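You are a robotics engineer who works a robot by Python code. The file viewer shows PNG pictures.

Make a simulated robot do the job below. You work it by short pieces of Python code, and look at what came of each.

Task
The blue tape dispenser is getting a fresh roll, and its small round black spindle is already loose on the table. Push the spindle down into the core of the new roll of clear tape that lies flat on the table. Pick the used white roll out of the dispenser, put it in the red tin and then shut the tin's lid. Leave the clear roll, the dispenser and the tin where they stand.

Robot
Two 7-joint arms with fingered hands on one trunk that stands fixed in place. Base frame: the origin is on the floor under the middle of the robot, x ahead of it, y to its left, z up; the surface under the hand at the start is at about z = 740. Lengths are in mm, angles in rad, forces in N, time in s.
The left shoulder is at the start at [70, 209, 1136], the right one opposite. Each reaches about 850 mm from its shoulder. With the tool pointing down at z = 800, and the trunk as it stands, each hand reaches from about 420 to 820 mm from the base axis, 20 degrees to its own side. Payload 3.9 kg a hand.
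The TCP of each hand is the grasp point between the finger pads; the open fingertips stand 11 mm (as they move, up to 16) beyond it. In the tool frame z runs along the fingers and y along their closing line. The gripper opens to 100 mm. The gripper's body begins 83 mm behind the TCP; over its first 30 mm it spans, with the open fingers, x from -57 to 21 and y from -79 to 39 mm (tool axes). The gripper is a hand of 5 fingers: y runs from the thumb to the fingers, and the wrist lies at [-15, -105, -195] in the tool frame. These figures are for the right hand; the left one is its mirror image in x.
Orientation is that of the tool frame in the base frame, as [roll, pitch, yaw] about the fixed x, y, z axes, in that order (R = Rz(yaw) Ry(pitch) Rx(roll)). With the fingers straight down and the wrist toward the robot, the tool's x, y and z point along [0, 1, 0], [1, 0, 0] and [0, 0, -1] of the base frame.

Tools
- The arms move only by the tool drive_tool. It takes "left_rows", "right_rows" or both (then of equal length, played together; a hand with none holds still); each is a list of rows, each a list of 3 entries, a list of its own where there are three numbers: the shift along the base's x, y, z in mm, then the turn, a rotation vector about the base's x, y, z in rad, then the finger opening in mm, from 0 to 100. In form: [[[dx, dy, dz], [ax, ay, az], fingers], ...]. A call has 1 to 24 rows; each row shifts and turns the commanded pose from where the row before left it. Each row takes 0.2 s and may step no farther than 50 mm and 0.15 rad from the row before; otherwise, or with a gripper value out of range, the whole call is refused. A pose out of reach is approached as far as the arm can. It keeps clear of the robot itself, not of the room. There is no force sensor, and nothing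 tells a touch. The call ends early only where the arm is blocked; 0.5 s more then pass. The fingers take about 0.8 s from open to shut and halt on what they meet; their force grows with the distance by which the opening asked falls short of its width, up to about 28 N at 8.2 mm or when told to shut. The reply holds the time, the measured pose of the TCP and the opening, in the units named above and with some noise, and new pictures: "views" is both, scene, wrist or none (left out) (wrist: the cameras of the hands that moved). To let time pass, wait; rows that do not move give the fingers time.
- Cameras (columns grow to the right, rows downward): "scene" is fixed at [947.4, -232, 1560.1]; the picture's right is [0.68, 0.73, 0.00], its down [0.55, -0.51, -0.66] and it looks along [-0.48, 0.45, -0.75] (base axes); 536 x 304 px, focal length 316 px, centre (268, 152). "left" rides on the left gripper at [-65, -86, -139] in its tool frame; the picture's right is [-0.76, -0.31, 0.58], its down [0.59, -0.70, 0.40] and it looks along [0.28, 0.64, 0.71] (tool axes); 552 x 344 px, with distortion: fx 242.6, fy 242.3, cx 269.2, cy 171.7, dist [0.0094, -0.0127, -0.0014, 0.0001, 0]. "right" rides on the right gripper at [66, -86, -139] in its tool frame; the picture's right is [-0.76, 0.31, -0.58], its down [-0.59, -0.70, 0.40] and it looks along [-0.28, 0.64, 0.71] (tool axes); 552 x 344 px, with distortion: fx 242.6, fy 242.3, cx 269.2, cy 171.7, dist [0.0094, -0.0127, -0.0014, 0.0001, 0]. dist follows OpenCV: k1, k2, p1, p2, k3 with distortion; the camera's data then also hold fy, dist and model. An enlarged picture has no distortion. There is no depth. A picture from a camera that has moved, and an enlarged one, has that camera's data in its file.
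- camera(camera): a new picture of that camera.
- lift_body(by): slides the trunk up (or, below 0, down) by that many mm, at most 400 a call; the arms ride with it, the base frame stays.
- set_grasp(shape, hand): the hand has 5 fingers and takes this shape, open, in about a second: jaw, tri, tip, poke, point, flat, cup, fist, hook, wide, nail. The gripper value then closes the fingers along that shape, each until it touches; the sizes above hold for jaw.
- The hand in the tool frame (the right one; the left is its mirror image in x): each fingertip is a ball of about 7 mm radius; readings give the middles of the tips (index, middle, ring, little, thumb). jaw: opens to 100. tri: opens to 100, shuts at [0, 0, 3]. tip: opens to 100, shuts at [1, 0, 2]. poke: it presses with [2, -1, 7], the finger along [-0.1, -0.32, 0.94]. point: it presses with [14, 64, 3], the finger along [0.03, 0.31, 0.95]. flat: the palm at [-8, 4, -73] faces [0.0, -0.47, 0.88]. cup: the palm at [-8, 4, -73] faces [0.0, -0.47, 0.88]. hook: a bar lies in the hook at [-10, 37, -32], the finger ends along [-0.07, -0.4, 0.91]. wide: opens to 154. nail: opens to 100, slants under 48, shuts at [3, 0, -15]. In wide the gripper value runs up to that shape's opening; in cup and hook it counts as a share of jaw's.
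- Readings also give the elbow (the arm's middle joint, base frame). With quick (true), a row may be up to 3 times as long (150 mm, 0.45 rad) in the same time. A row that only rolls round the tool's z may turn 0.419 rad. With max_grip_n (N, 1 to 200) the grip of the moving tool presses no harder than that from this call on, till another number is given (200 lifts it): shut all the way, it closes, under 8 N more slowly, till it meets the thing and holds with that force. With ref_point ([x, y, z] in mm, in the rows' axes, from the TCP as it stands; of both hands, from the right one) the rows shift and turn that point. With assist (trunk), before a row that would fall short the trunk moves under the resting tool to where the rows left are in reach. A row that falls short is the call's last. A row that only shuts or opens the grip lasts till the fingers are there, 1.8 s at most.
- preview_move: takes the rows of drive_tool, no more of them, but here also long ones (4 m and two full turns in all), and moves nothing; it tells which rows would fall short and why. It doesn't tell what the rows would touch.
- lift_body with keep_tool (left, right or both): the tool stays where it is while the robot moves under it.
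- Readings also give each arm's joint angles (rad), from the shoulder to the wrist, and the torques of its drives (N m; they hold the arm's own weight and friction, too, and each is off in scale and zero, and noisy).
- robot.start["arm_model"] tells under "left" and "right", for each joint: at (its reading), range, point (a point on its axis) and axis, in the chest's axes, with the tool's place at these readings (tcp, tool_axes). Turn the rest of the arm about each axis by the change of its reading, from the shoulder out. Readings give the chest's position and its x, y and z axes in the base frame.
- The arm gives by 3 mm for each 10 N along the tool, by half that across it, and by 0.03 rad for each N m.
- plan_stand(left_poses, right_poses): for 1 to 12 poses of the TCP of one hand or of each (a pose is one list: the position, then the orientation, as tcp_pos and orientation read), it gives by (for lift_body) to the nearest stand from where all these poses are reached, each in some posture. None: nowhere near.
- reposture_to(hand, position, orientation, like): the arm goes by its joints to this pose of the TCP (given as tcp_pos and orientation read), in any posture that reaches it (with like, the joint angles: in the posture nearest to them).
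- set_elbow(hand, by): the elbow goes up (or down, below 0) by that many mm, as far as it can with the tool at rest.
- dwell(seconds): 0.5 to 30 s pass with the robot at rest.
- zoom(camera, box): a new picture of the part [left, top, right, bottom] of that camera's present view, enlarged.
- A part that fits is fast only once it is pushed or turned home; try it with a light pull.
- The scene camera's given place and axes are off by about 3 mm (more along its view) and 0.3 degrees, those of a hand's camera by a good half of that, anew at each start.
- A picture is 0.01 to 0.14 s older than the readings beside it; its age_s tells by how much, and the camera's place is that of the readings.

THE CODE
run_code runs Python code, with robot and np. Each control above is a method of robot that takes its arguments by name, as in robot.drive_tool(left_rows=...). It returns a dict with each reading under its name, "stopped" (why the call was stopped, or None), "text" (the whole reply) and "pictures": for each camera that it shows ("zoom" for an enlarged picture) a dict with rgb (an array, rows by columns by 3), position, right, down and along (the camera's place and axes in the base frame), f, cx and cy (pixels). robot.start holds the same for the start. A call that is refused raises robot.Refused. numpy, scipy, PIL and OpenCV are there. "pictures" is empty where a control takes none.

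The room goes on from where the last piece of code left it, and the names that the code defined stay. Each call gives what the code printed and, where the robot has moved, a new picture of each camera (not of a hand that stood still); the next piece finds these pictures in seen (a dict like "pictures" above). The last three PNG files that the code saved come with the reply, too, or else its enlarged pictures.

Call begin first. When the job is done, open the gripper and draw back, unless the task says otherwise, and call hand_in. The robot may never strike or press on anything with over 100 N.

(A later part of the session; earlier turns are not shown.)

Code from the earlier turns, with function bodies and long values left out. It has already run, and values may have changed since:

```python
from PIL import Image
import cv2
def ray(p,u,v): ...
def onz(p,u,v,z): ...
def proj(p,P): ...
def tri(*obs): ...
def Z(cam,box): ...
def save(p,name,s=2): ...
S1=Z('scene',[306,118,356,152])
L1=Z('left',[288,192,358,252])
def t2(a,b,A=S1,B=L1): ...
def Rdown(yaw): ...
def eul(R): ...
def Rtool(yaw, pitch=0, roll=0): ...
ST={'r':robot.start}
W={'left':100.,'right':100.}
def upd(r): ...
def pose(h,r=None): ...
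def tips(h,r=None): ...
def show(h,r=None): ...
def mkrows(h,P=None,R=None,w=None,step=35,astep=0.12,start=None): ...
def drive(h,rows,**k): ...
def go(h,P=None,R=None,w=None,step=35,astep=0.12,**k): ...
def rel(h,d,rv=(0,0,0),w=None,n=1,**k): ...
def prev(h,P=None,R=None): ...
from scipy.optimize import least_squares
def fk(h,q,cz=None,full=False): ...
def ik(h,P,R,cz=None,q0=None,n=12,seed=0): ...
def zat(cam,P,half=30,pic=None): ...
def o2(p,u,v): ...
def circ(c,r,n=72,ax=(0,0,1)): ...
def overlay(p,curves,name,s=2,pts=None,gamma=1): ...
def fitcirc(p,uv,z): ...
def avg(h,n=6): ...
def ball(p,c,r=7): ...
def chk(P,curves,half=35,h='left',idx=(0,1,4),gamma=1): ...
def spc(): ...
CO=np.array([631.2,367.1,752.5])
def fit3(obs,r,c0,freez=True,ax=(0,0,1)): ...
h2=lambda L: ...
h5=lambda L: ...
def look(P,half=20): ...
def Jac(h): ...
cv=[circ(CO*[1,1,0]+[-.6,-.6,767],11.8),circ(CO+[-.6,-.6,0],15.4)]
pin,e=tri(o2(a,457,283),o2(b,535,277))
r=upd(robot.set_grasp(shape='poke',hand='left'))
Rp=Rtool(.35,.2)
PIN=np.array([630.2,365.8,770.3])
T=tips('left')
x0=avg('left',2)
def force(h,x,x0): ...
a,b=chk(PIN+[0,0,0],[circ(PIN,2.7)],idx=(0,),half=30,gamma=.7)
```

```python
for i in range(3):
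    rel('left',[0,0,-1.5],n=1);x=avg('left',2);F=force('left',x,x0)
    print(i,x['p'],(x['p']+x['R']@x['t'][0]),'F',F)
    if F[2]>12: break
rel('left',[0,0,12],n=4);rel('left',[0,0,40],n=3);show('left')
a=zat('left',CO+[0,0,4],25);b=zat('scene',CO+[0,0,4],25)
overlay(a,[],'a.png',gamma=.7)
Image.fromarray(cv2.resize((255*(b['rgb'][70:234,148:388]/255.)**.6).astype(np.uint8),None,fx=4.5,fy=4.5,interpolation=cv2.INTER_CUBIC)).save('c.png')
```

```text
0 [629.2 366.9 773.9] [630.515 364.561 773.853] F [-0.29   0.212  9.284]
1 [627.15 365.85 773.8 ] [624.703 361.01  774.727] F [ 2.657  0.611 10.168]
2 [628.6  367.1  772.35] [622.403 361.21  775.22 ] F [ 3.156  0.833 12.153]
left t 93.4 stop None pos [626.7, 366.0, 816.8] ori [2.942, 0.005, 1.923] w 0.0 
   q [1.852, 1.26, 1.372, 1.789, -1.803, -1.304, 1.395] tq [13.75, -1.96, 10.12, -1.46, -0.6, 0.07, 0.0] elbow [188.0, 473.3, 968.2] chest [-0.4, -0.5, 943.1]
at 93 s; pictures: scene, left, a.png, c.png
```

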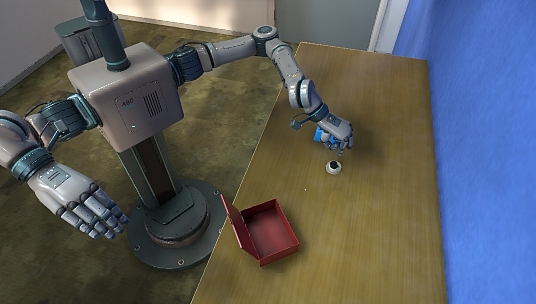

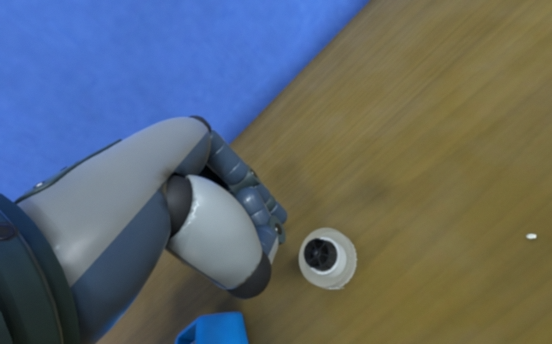

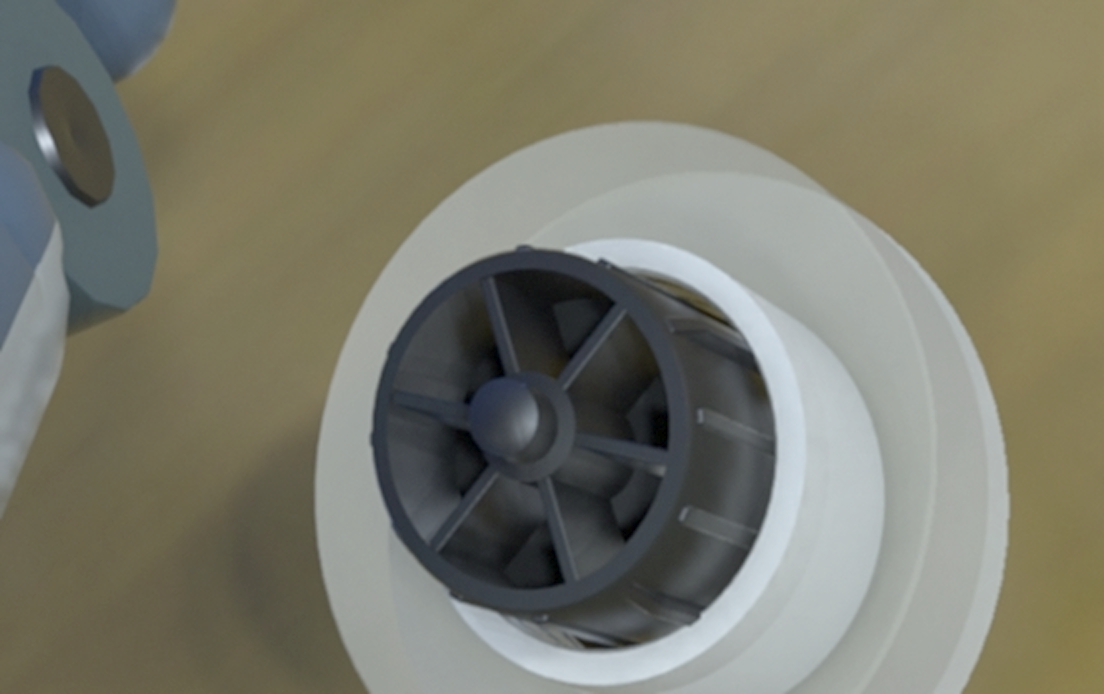

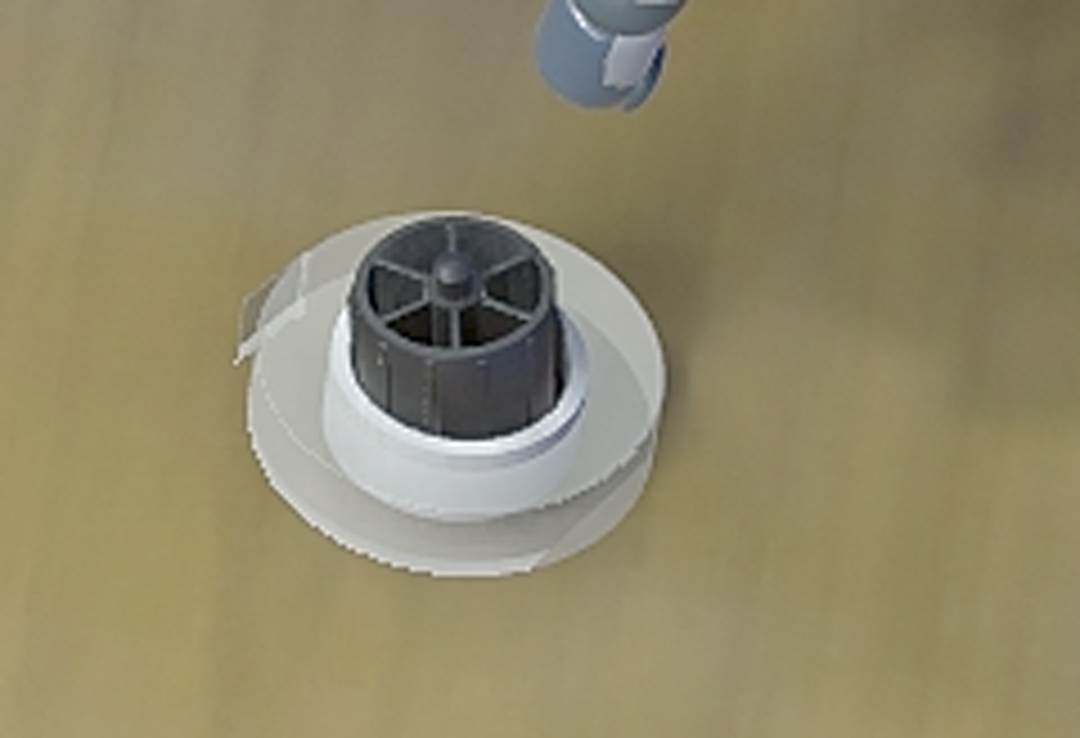

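```python
def fitc3(obs,r,c0,freer=False):
    def f(x):
        c=x[:3];n=np.array([x[3],x[4],1.]);n/=np.linalg.norm(n);res=[]
        for p,uv in obs:
            for u,v in uv:
                o,d=ray(p,u,v);X=o+d*((c-o)@n/(d@n));res.append(np.linalg.norm(X-c)-(x[5] if freer else r))
        res.append(1e-3*(x[5]-r))
        return res
    o=least_squares(f,np.r_[c0,0,0,r]);return o.x,np.round(o.fun,2)
h45=lambda L:[((u+.5)/4.5-.5+148,(v+.5)/4.5-.5+70) for u,v in L]
stL=h2([(373,435),(400,335),(470,265),(540,250),(620,275),(670,335),(691,430),(668,525),(610,592),(530,612),(450,592),(395,525)])
stS=h45([(355,285),(385,235),(450,216),(520,236),(553,290),(525,340),(460,358),(390,338)])
coL=h2([(565,250),(620,238),(700,258),(770,320),(804,440),(780,560),(700,650),(600,685),(520,665),(455,605)])
coS=h45([(330,355),(345,305),(345,400),(400,443),(465,457),(540,440),(586,375),(565,310)])
print('sp top',fitc3([(a,stL),(b,stS)],11.7,[624,362,767],True))
print('core top',fitc3([(a,coL),(b,coS)],15.4,[624,362,753],True))
print('pin',tri(o2(a,503,415),(b,)+h45([(452,268)])[0]),'hub',tri(o2(a,528,428),(b,)+h45([(455,283)])[0]))
```

```text
sp top (array([620.624, 362.309, 767.666,  -0.156,  -0.058,  11.641]), array([ 0.67,  0.6 ,  0.48,  0.13, -0.11, -0.5 , -0.78, -0.62, -0.23, -0.16,  0.42,  0.46,  0.9 ,  0.33, -0.54, -1.29, -0.93,  0.09,  0.47,  0.63, -0.  ]))
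core top (array([622.794, 362.618, 756.341,   0.006,  -0.084,  15.098]), array([ 0.66,  0.6 , -0.15, -0.88, -1.56, -1.07, -0.44,  0.3 ,  0.38,  0.21,  0.78,  0.04,  1.15,  0.8 ,  0.35,  0.13, -0.34, -0.98, -0.  ]))
pin (array([619.87 , 361.567, 771.487]), [0.94, 0.94]) hub (array([620.272, 362.003, 768.235]), [0.57, 0.57])
at 93 s; pictures: none, as the robot has not moved
```

```python
r=upd(robot.set_grasp(shape='tri',hand='left'));W['left']=100
go('left',[590,340,850],w=30)
Rv=Rtool(.85,.6)
prev('left',[510,310,790],Rv)
go('left',[510,310,790],Rv)
V1=zat('left',[623,362,755],20);save(V1,'a.png')
```

```text
left t 95.2 stop None pos [589.3, 339.7, 850.4] ori [2.941, 0.004, 1.925] w 59.0 
   q [1.934, 1.318, 1.393, 1.951, -1.717, -1.471, 1.494] tq [12.21, -3.55, 9.83, -1.67, -0.63, 0.03, -0.01] elbow [167.0, 480.2, 974.6] chest [-0.2, -0.4, 943.0]
every row is in reach
left fingertips at the last pose, as now bent (base frame): [[535.0, 325.0, 803.0], [521.0, 335.0, 802.0], [469.0, 299.0, 814.0], [460.0, 302.0, 821.0], [494.0, 291.0, 769.0]]
left t 97.1 stop None pos [512.8, 310.8, 790.6] ori [2.539, 0.0, 2.419] w 30.4 
   q [1.737, 1.168, 1.229, 2.323, -1.855, -2.456, 2.848] tq [11.26, -1.26, 8.28, -0.56, -0.92, -0.96, -0.02] elbow [209.4, 463.9, 953.3] chest [-0.3, -0.3, 942.8]
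at 97 s; pictures: scene, left, a.png
```

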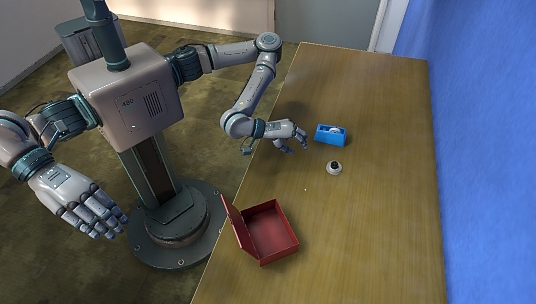

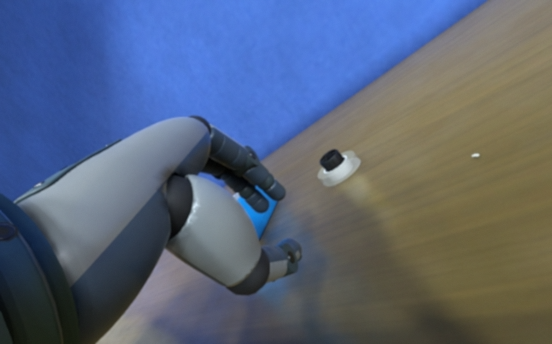

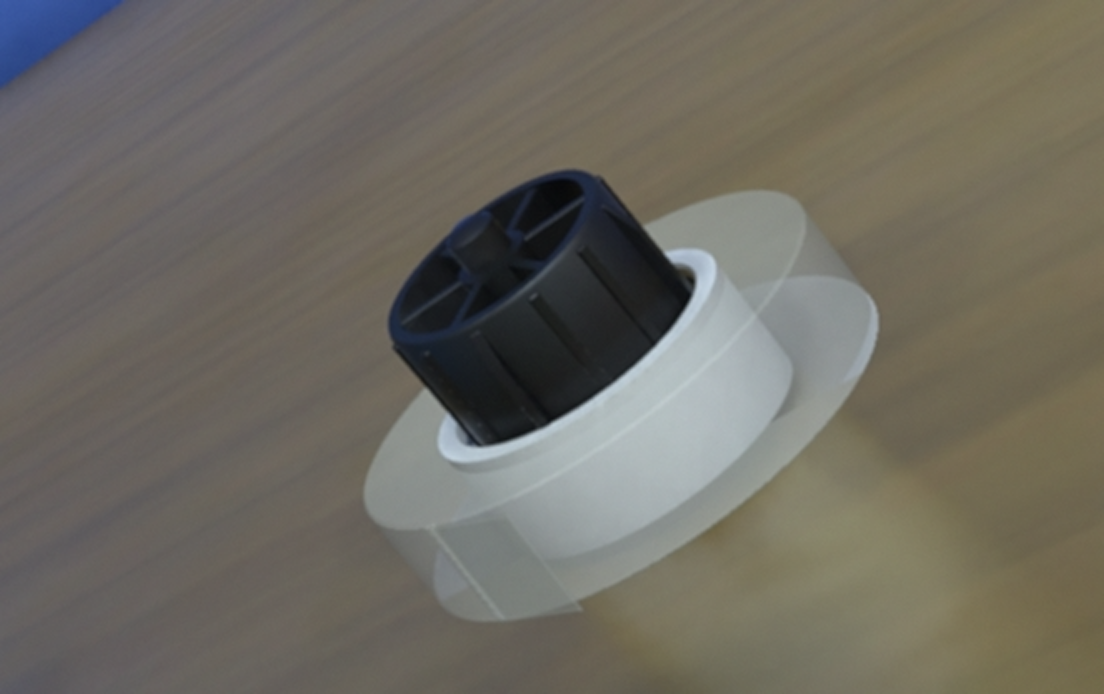

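```python
def level(p,P,half=30,size=(1000,640)):
    o=np.array(p['position']);al=np.array(P)-o;d=np.linalg.norm(al);al/=d
    rt=np.cross(al,[0,0,1.]);rt/=np.linalg.norm(rt);dn=np.cross(al,rt)
    f=size[1]/2*d/half
    q=dict(position=o,right=rt,down=dn,along=al,f=f,cx=size[0]/2,cy=size[1]/2)
    u,v=np.meshgrid(np.arange(size[0]),np.arange(size[1]))
    D=al+((u-q['cx'])/f)[...,None]*rt+((v-q['cy'])/f)[...,None]*dn
    uv=proj(p,o+100*D.reshape(-1,3)).reshape(size[1],size[0],2).astype(np.float32)
    q['rgb']=cv2.remap(np.ascontiguousarray(p['rgb']).astype(np.uint8),uv[...,0],uv[...,1],cv2.INTER_CUBIC)
    return q
V1l=level(V1,[622,362,755],28);overlay(V1l,[],'a.png',s=1,gamma=.7)
b=zat('scene',[622,362,755],20);bl=level(b,[622,362,755],30);overlay(bl,[],'b.png',s=1,gamma=.7)
```

```text
at 97 s; pictures: a.png, b.png
```

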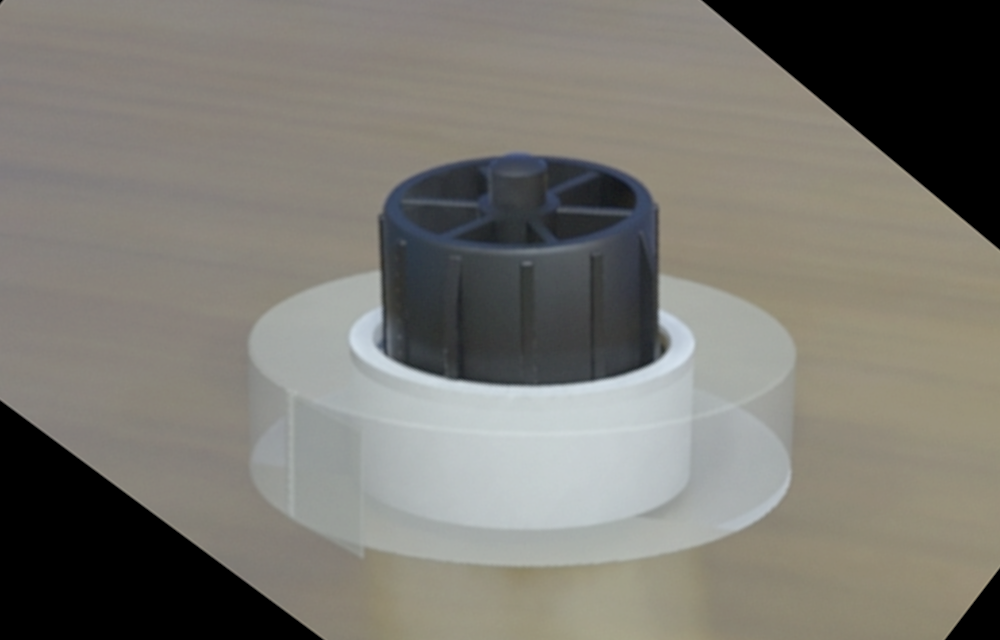

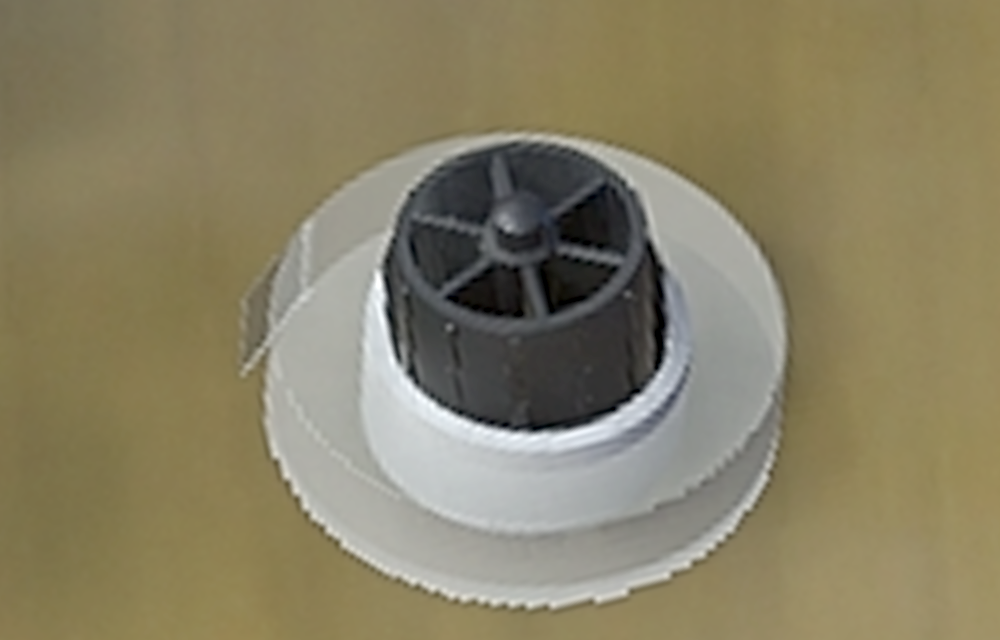

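```python
DS=np.array([538,468,780.])
Rv=Rtool(.85,.5)
prev('left',[440,420,815],Rv)
go('left',[440,420,815],Rv)
V2=zat('left',DS,45);save(V2,'a.png')
V2l=level(V2,DS,40);overlay(V2l,[],'b.png',s=1,gamma=.8)
```

```text
left hand would fall short: row 4 (row 4: joint 4 at its end (1 is at the shoulder); short by 19.0 mm and 0.017 rad; the last pose is in reach with the trunk moved by -50.0 mm; with assist the robot looks for a place from which the rows are in reach)
left fingertips at the last pose, as now bent (base frame): [[459.0, 431.0, 821.0], [446.0, 442.0, 821.0], [398.0, 410.0, 843.0], [389.0, 413.0, 850.0], [426.0, 406.0, 801.0]]
left t 98.2 stop None pos [449.0, 404.4, 810.9] ori [2.636, -0.003, 2.425] w 30.4 
   q [1.861, 1.703, 1.248, 2.51, -2.086, -2.046, 2.285] tq [6.05, -2.87, 7.77, -0.51, -0.99, -0.66, 0.07] elbow [61.8, 497.1, 931.6] chest [-0.0, -0.6, 942.8]
at 98 s; pictures: scene, left, a.png, b.png
```

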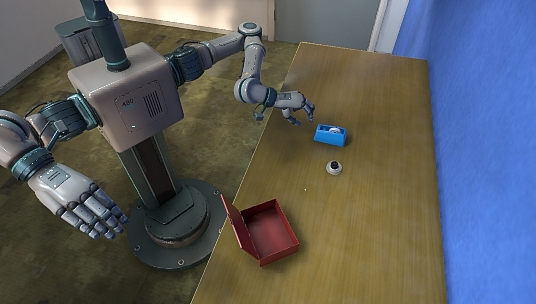

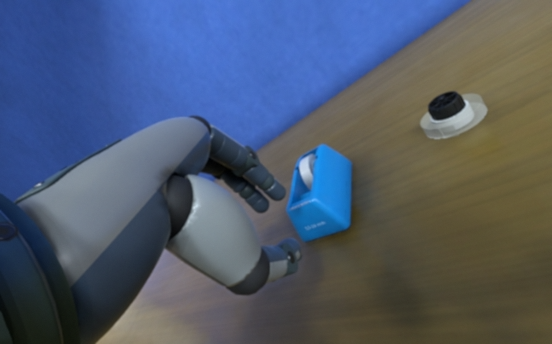

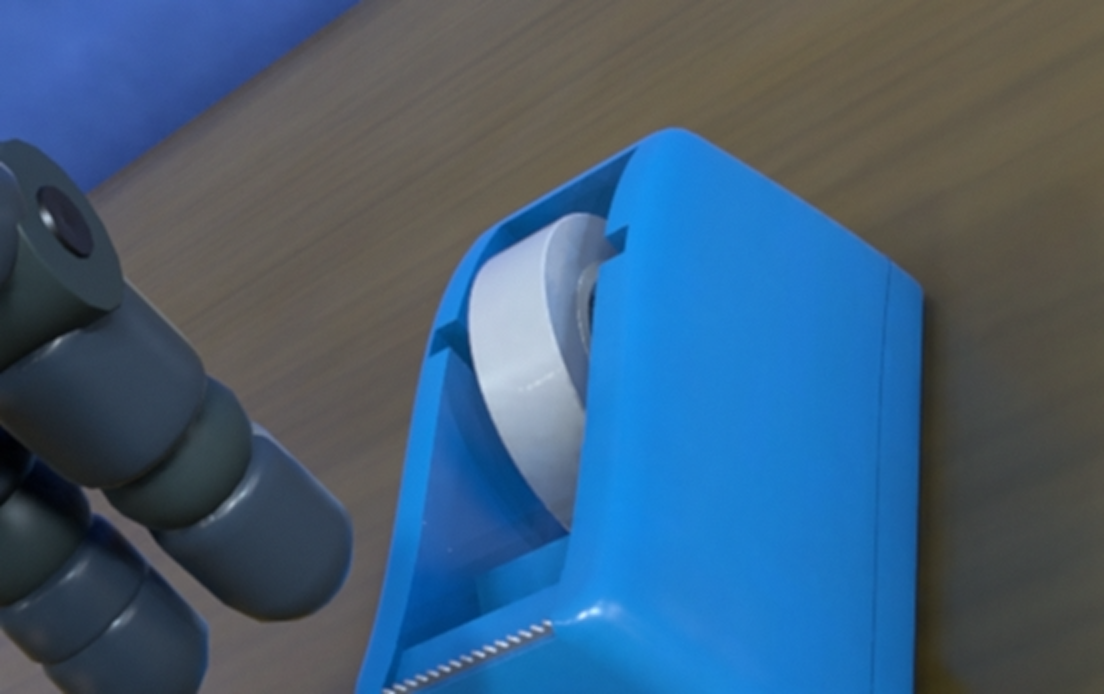

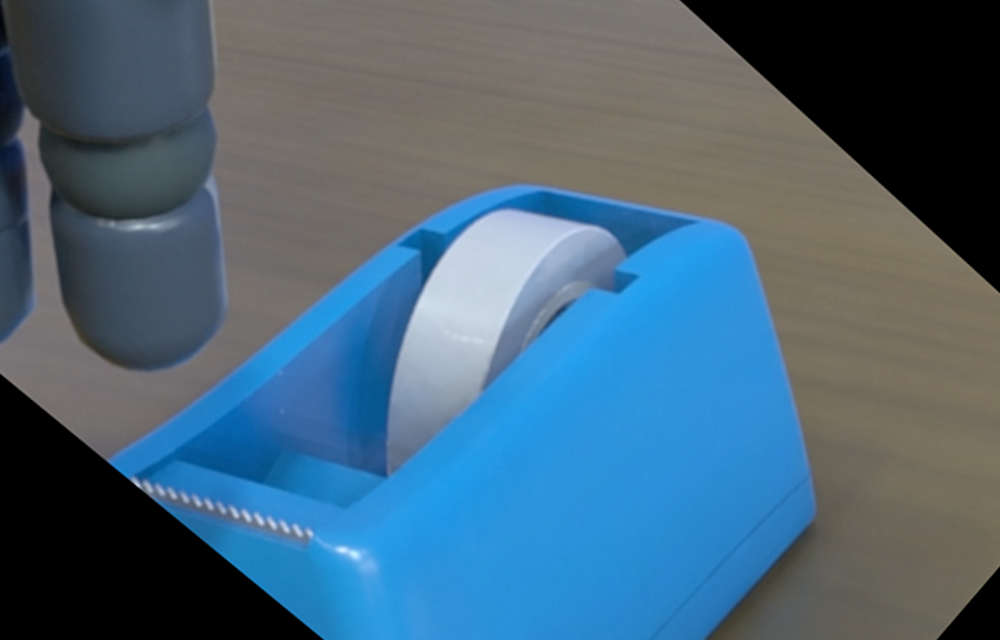

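```python
go('left',[470,440,860],Rtool(.6,.3))
go('left',[565,545,835],Rtool(.5,0))
V3=zat('left',[530,463,780],50);save(V3,'a.png')
AX=np.array([np.cos(.5),np.sin(.5),0]);LAT=np.array([-np.sin(.5),np.cos(.5),0])
def ortho(p,P,ex,ey,half=(60,36),k=9):
    u,v=np.meshgrid(np.arange(2*half[0]*k),np.arange(2*half[1]*k))
    X=np.array(P)+((u/k-half[0])[...,None])*ex+((half[1]-v/k)[...,None])*ey
    uv=proj(p,X.reshape(-1,3)).reshape(u.shape+(2,)).astype(np.float32)
    im=cv2.remap(np.ascontiguousarray(p['rgb']).astype(np.uint8),uv[...,0],uv[...,1],cv2.INTER_CUBIC)
    for x in range(-(half[0]//10)*10,half[0]+1,10):
        for y in range(-(half[1]//10)*10,half[1]+1,10):
            cv2.drawMarker(im,((x+half[0])*k,(half[1]-y)*k),(255,0,0) if (x or y) else (255,255,0),cv2.MARKER_CROSS,7,1)
    return im
Image.fromarray(ortho(V3,[538,468,789],AX,LAT)).save('b.png')
```

```text
left t 99.3 stop None pos [470.6, 441.5, 861.3] ori [2.842, 0.001, 2.166] w 30.4 
   q [2.019, 1.817, 1.417, 2.297, -1.792, -1.649, 1.555] tq [6.01, -4.41, 8.41, -0.78, -0.9, 0.1, 0.0] elbow [36.3, 495.9, 922.8] chest [-0.3, -0.5, 942.8]
left t 100.7 stop None pos [564.7, 544.1, 833.7] ori [-3.142, 0.0, 2.072] w 30.4 
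   q [1.993, 1.436, 1.339, 1.478, -1.459, -1.429, 0.983] tq [10.98, -5.34, 9.63, -0.47, -0.37, 0.45, 0.07] elbow [135.0, 488.5, 963.2] chest [-0.3, -0.5, 942.8]
at 101 s; pictures: scene, left, a.png, b.png
```

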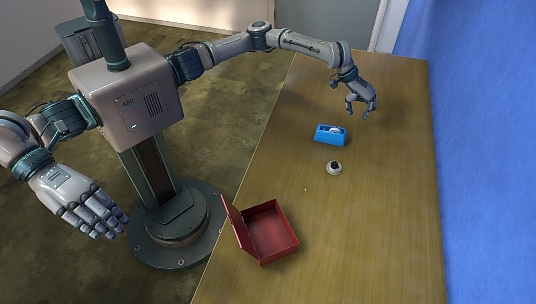

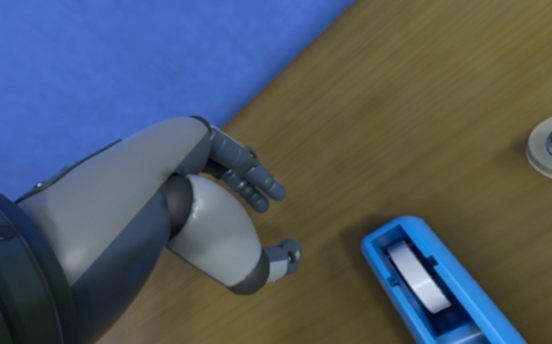

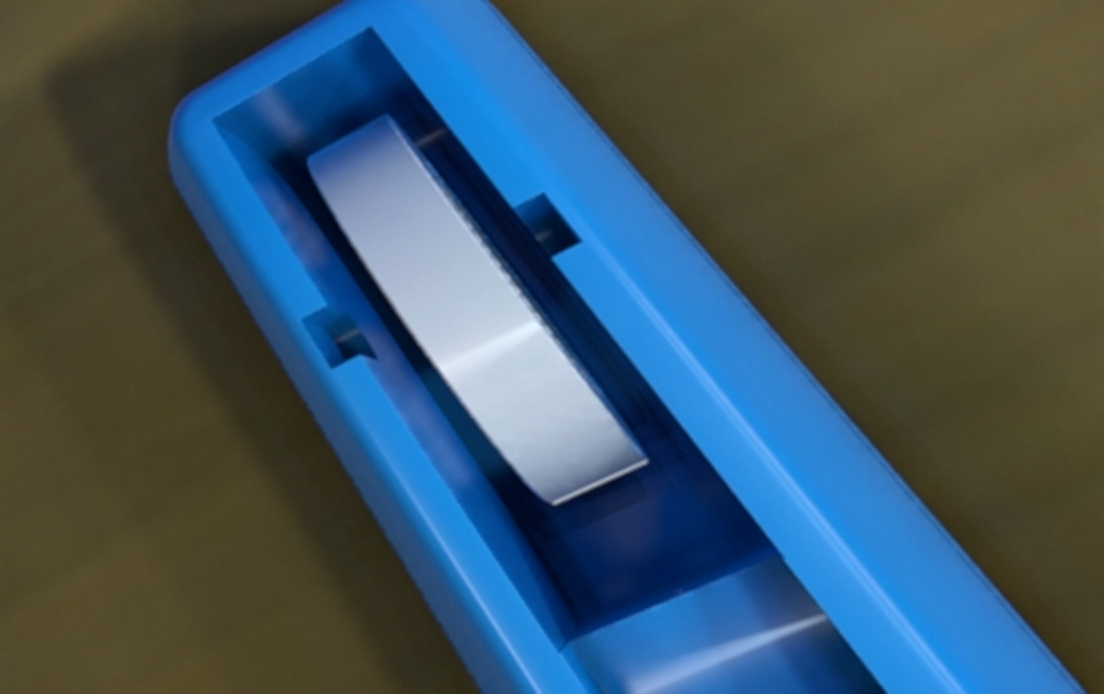

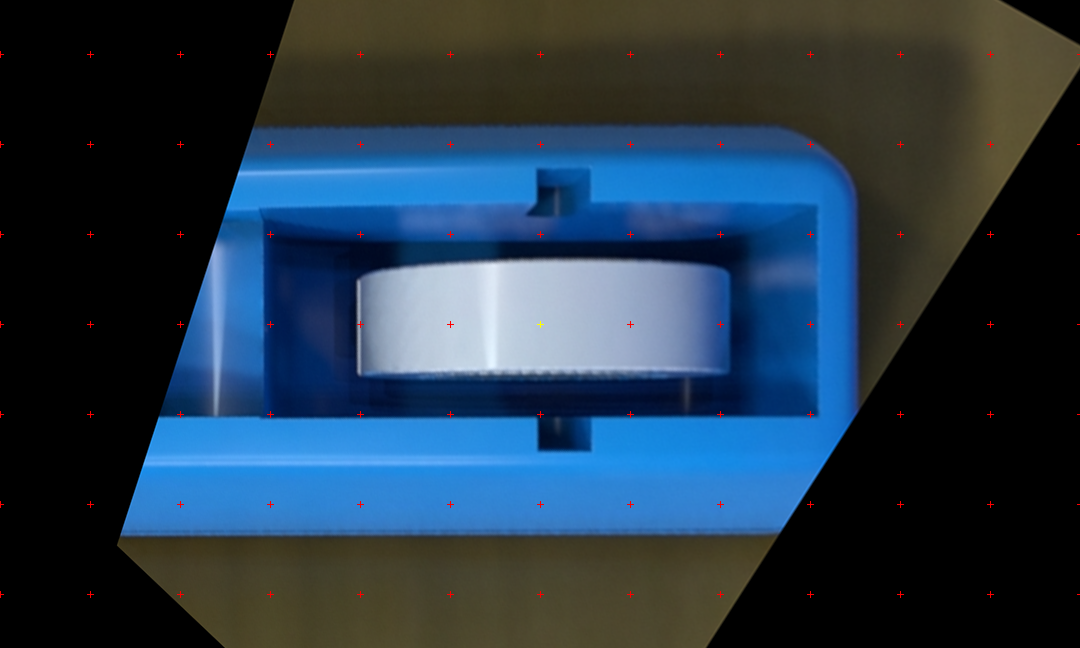

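```python
O=np.array([538,468,0.])
def dc(X): X=np.array(X)-O; return np.array([X@AX,X@LAT,X[2]])
def cd(a,l,z): return O+a*AX+l*LAT+[0,0,z]
nearV2=[(485,390),(495,345),(515,295),(545,250),(575,229),(600,227),(625,255)];farV2=[(388,470),(390,390),(403,335),(430,275),(470,225),(505,209)]
farV3=h2([(307,160),(320,205),(365,275),(440,375),(510,465),(552,503)]);nearV3=h2([(388,115),(410,150),(470,230),(540,320),(610,410),(648,462)])
farS=h2([(498,228),(520,196),(560,177),(600,172),(650,183),(695,210),(720,255)]);nearS=h2([(520,232),(560,214),(600,213),(650,228),(690,260)])
def res(x):
    a,l,z,r,w=x;out=[]
    for p,uv,s in [(V2l,nearV2,-1),(V2l,farV2,1),(V3,nearV3,-1),(V3,farV3,1),(S1,nearS,-1),(S1,farS,1)]:
        C=circ(cd(a,l+s*w/2,z),r,2000,LAT);C=C[C[:,2]>z-8];q=proj(p,C);sc=np.linalg.norm(cd(a,l,z)-p['position'])/p['f']
        for u,v in uv: out.append(sc*np.min(np.linalg.norm(q-[u,v],axis=1)))
    return out
o=least_squares(res,[3,0.5,768,23,12],diff_step=1e-3,x_scale=1,method='trf',jac=lambda x:np.array([(np.array(res(x+e))-np.array(res(x-e)))/.1 for e in np.eye(5)*.05]).T);print(o.x,np.round(o.fun,1))
for n,A,B in [('near notch outer back',(641,275),(543,193)),('near notch outer front',(619,293),(581,241)),('far notch outer back',(421,230),(328,306)),('far notch outer front',(399,245),(331,367)),('back near',(700,222),(372,27)),('back far',(539,191),(213,120))]:
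    X,e=tri((V2l,)+A,o2(V3,*B));print(n,dc(X),e)
```

```text
[  2.068   0.388 768.751  22.497  12.151] [2.4 1.9 1.4 0.8 0.1 1.2 1.4 2.3 2.  1.8 1.6 0.8 0.6 1.1 1.  0.8 0.5 0.4 0.9 1.  1.9 1.7 0.9 0.6 0.3 1.1 1.3 0.9 0.  1.4 2.  1.7 1.  0.7 0.2 1.  2.6]
near notch outer back [  6.42  -15.045 786.851] [1.09, 1.09]
near notch outer front [  0.552 -15.031 786.639] [1.1, 1.1]
far notch outer back [  5.39   14.256 787.397] [0.52, 0.52]
far notch outer front [  0.592  16.558 786.605] [1.16, 1.16]
back near [ 32.481 -11.067 784.186] [0.87, 0.87]
back far [ 32.287  13.189 784.169] [0.64, 0.64]
at 101 s; pictures: none, as the robot has not moved
```

```python
go('left',[600,400,930],Rtool(.82,0,0))
r=upd(robot.set_grasp(shape='nail',hand='left'));W['left']=100
drive('left',[[[0,0,0],[0,0,0],24]]*3,max_grip_n=5)
for rl in (-.6,.6):
    R_=Rtool(.82,0,rl);v=np.array([947.4,-232,1560.1])-[600,400,930];v/=np.linalg.norm(v);print(rl,R_[:,0]@v)
R_=max([Rtool(.82,0,rl) for rl in (-.6,.6)],key=lambda R:abs(R[:,0]@v))
prev('left',[620,380,940],R_)
```

```text
left t 102.3 stop None pos [600.4, 399.0, 929.6] ori [3.137, -0.002, 2.393] w 30.4 
   q [2.096, 1.061, 1.379, 1.503, -1.292, -1.993, 1.82] tq [14.56, -4.52, 8.83, -2.15, -0.77, -0.22, 0.01] elbow [216.5, 444.8, 1024.0] chest [0.8, 0.2, 943.4]
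-0.6 -0.9619899130309081
0.6 -0.21897767688635442
every row is in reach
left fingertips at the last pose, as now bent (base frame): [[628.0, 398.0, 955.0], [592.0, 389.0, 963.0], [576.0, 397.0, 962.0], [569.0, 407.0, 963.0], [601.0, 370.0, 955.0]]
at 105 s; pictures: scene, left
```

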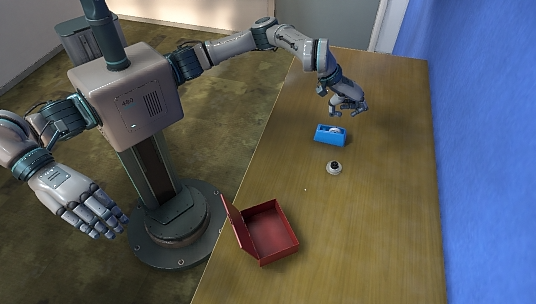

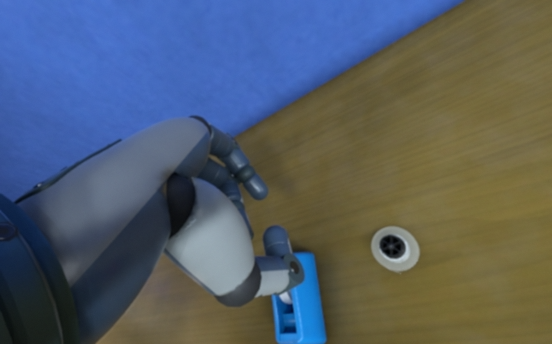

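```python
R_=Rtool(.82,0,-.8)
go('left',[640,330,980],R_)
for i,w in enumerate((24,10)):
    drive('left',[[[0,0,0],[0,0,0],w]]*3)
    p,R=pose('left');z=zat('scene',p+R@[0,0,-25],20);print(ST['r']['left_fingertips'],ST['r']['left_width'])
    Image.fromarray(ortho(z,p+R@[-3,0,-20],R[:,1],-R[:,2],half=(60,36))).save('ab'[i]+'.png')
z=zat('left',p+R@[-3,0,-15],25);save(z,'c.png')
```

```text
left t 107.0 stop None pos [640.4, 330.3, 982.4] ori [-3.139, 0.799, 2.388] w 24.2 
   q [2.018, 1.3, 1.515, 1.756, -1.536, -1.258, 1.977] tq [11.86, -3.77, 9.67, -1.26, -0.54, 0.53, -0.04] elbow [167.5, 478.9, 988.4] chest [0.4, -1.1, 942.3]
[[-3.5, 19.0, -14.8], [9.2, -12.1, -31.9], [23.6, -17.1, -40.9], [33.2, -15.4, -48.8], [-2.7, -20.9, -14.9]] 24.2
[[-3.6, 12.0, -15.6], [9.1, -11.4, -33.9], [23.6, -17.1, -40.9], [32.7, -15.6, -49.8], [-2.3, -13.0, -15.2]] 8.9
at 109 s; pictures: scene, left, a.png, b.png, c.png
```

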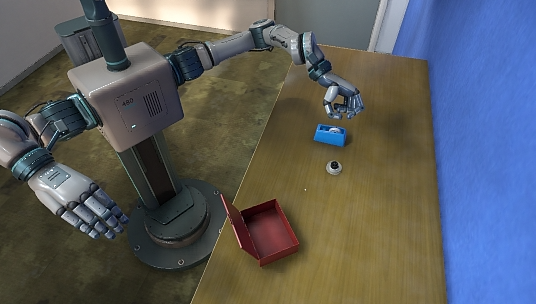

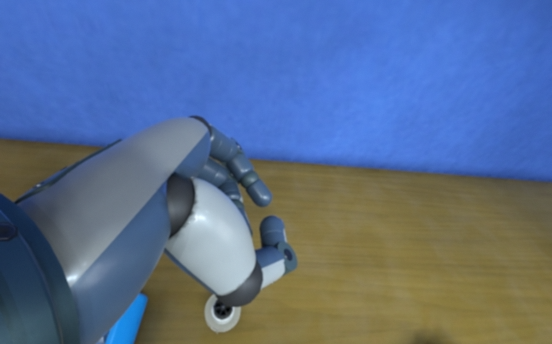

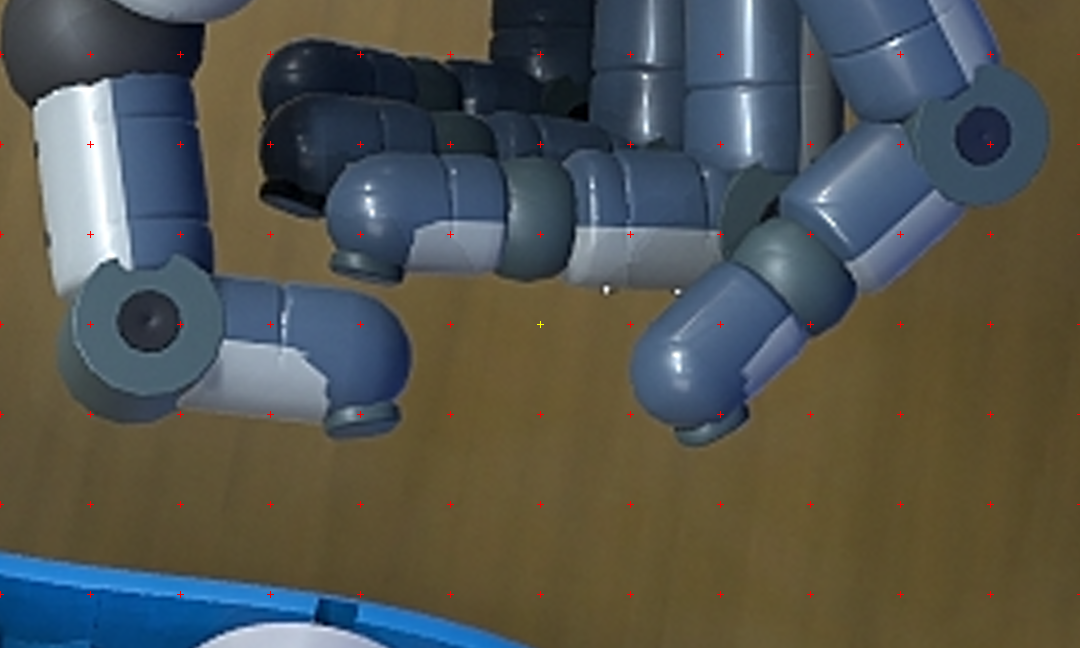

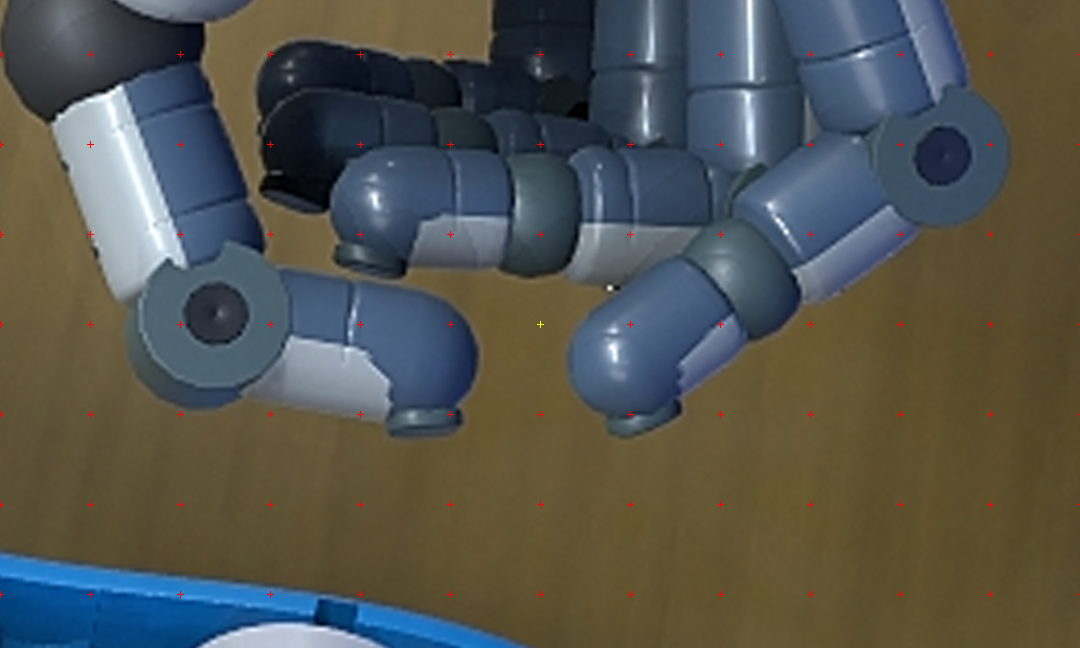

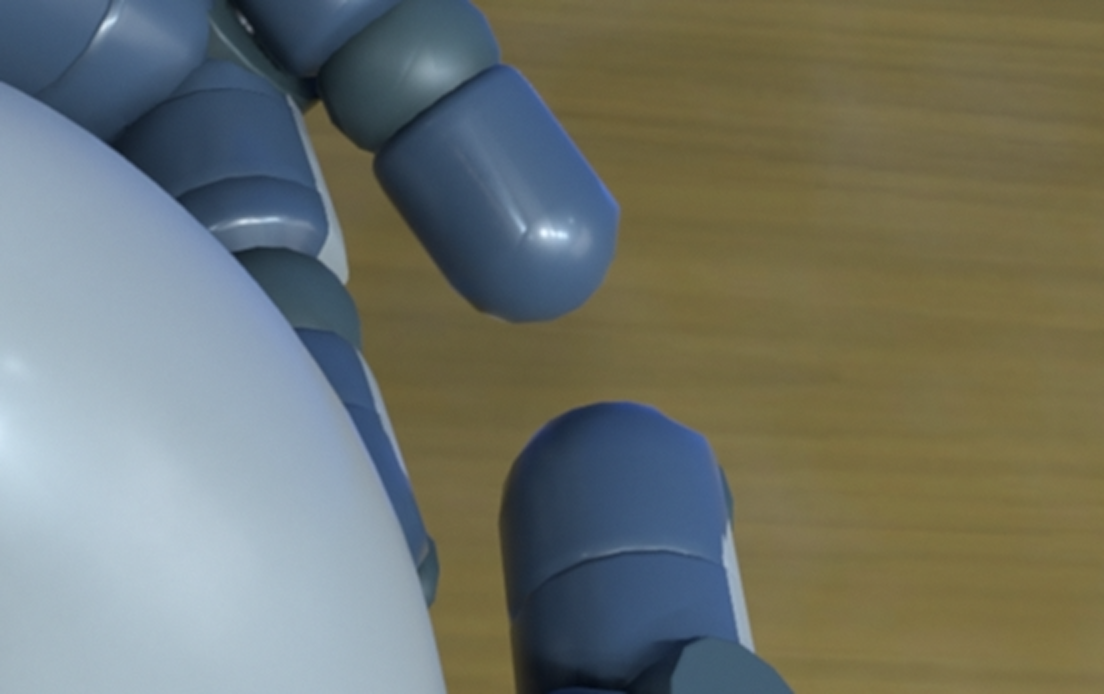

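```python
r=upd(robot.set_grasp(shape='tip',hand='left'));W['left']=100
drive('left',[[[0,0,0],[0,0,0],50]]*4)
p,R=pose('left');z=zat('scene',p+R@[0,0,-15],20);print(ST['r']['left_fingertips'],ST['r']['left_width'])
Image.fromarray(ortho(z,p+R@[0,0,-10],R[:,1],-R[:,2],half=(60,36))).save('a.png')
go('left',[580,450,900],Rtool(.5,0))
go('left',[505,525,835],Rtool(.5,-.15))
V4=zat('left',cd(-20,0,775),55);overlay(V4,[],'b.png',gamma=.6)
print(dc(V4['position']))
Image.fromarray((255*(ortho(V4,cd(-10,0,782),AX,LAT)/255)**.6).astype(np.uint8)).save('c.png')
```

```text
[[0.1, 31.7, 3.7], [8.7, -12.4, -31.5], [23.1, -17.1, -40.7], [32.7, -15.6, -49.8], [0.3, -32.9, 3.2]] 52.2
left t 114.1 stop None pos [578.6, 450.7, 899.7] ori [3.137, 0.002, 2.07] w 52.2 
   q [2.058, 1.306, 1.414, 1.59, -1.375, -1.688, 1.274] tq [12.79, -4.92, 9.2, -0.87, -0.35, 0.14, 0.05] elbow [166.4, 475.5, 987.0] chest [0.4, -1.1, 942.3]
left t 115.4 stop None pos [505.6, 523.9, 833.9] ori [-2.99, 0.002, 2.073] w 52.2 
   q [2.044, 1.539, 1.363, 1.611, -1.292, -1.696, 1.077] tq [9.41, -6.57, 9.54, -0.59, -0.33, 0.18, 0.06] elbow [107.5, 497.5, 953.2] chest [0.3, -1.1, 942.3]
[-63.274  -2.353 985.9  ]
at 115 s; pictures: scene, left, a.png, b.png, c.png
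```

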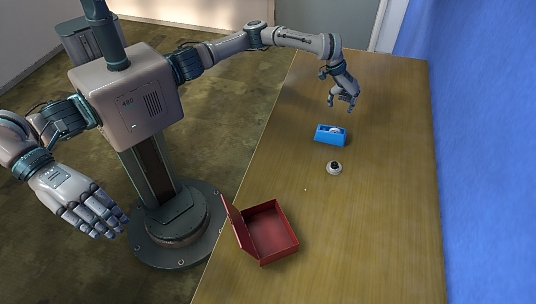

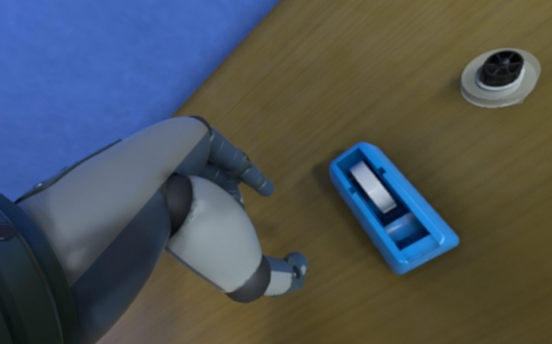

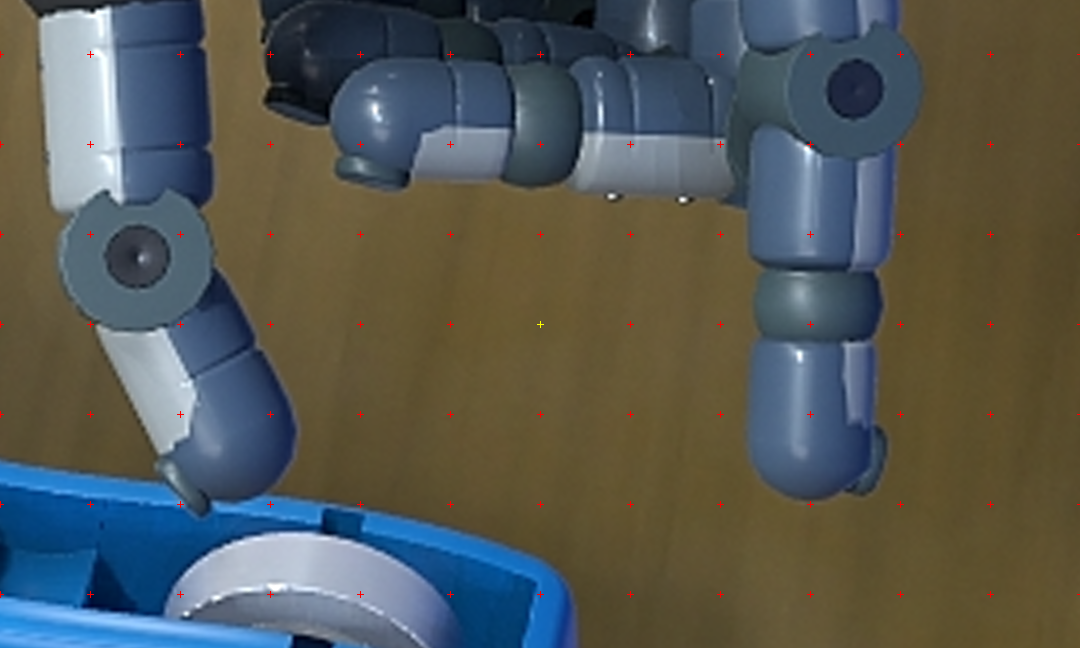

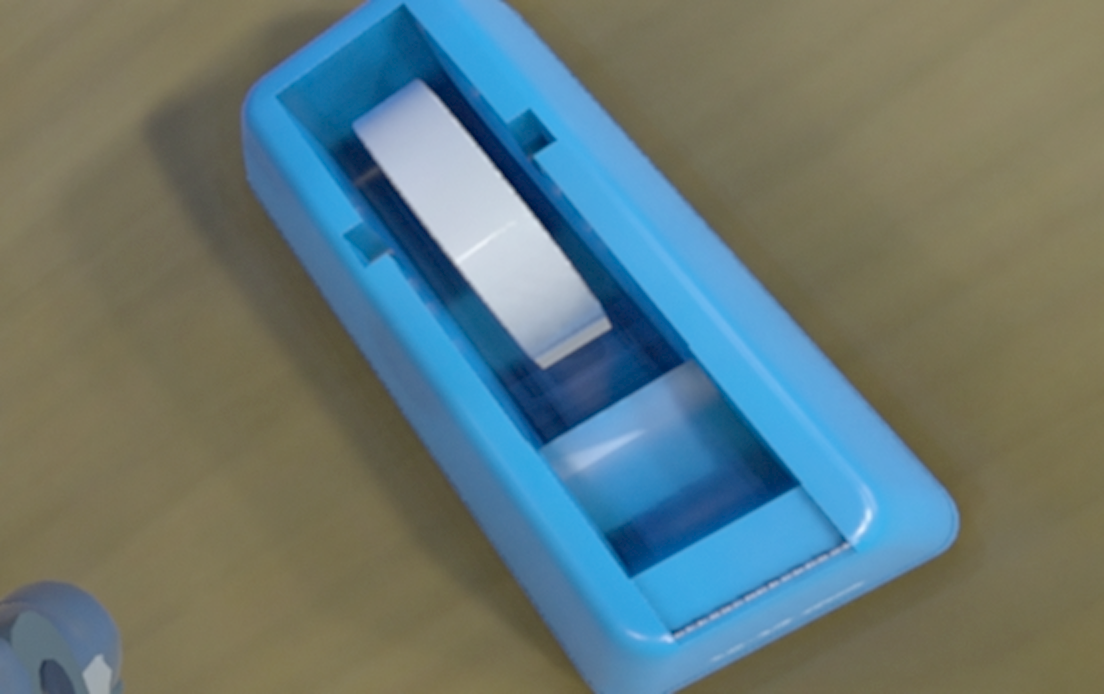

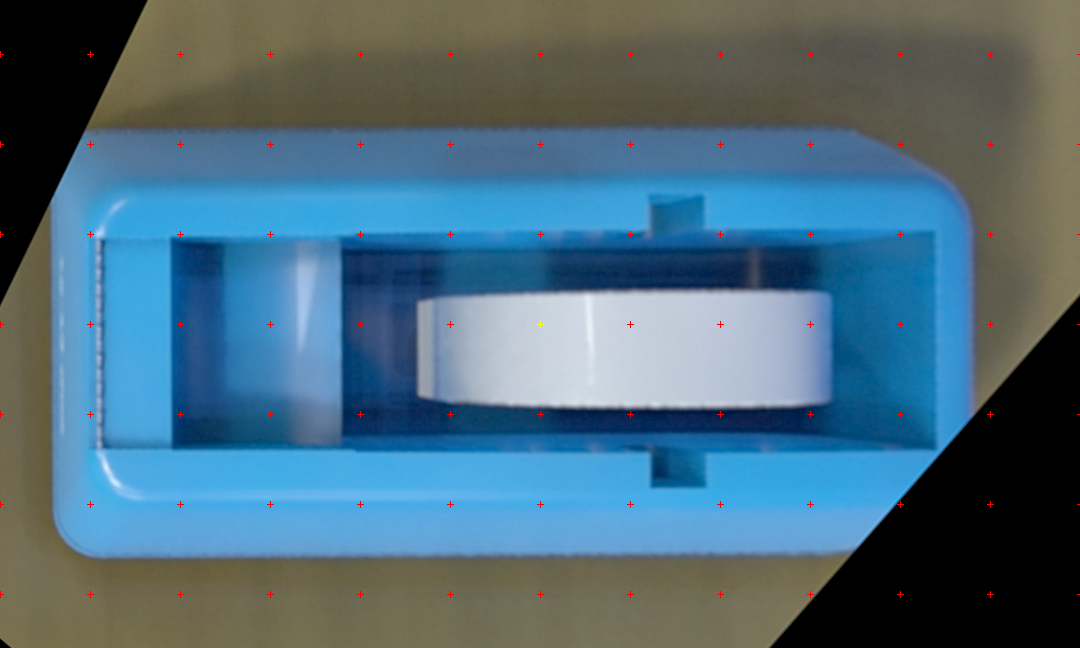

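```python
for n,obs in [('ridge far',[o2(V4,539,447),o2(V3,563,645),o2(S1,446,186),o2(L1,516,421)]),('post far',[o2(V4,631,578),o2(S1,352,133),o2(L1,560,493),(V2l,175,460)]),('post near',[o2(V4,801,485),o2(S1,331,210),o2(L1,650,412),(V2l,348,509)]),
  ('back far',[o2(V4,276,96),o2(V3,213,120),o2(S1,777,210),o2(L1,302,178),(V2l,539,191)]),('back near',[o2(V4,404,4),o2(V3,372,27),o2(S1,755,295),o2(L1,387,97),(V2l,700,222)]),
  ('notch far back',[o2(V4,366,221),o2(V3,328,306),o2(S1,649,157),(V2l,421,230)])]:
    X,e=tri(*obs);print(n,dc(X),e)
S4=zat('scene',cd(-10,0,775),20)
Image.fromarray((255*(ortho(S4,cd(-10,12.2,775),AX,np.array([0,0,1.]))/255)**.6).astype(np.uint8)).save('a.png')
Image.fromarray((255*(ortho(S4,cd(-10,6.5,775),AX,np.array([0,0,1.]))/255)**.6).astype(np.uint8)).save('b.png')
Image.fromarray((255*(ortho(V2,cd(-10,12.2,775),AX,np.array([0,0,1.]))/255)**.8).astype(np.uint8)).save('c.png')
```

```text
ridge far [-32.324  11.489 773.601] [2.42, 2.64, 1.85, 0.76]
post far [-52.799  10.239 782.188] [1.82, 1.39, 0.89, 0.66]
post near [-52.677 -12.294 782.316] [2.15, 0.9, 1.48, 0.57]
back far [ 30.376  11.808 785.974] [2.21, 1.94, 1.44, 0.82, 0.91]
back near [ 30.413 -12.055 785.889] [2.09, 2.06, 1.66, 1.06, 1.03]
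notch far back [  3.969  12.432 790.046] [2.88, 1.6, 1.72, 2.1]
at 115 s; pictures: a.png, b.png, c.png
```

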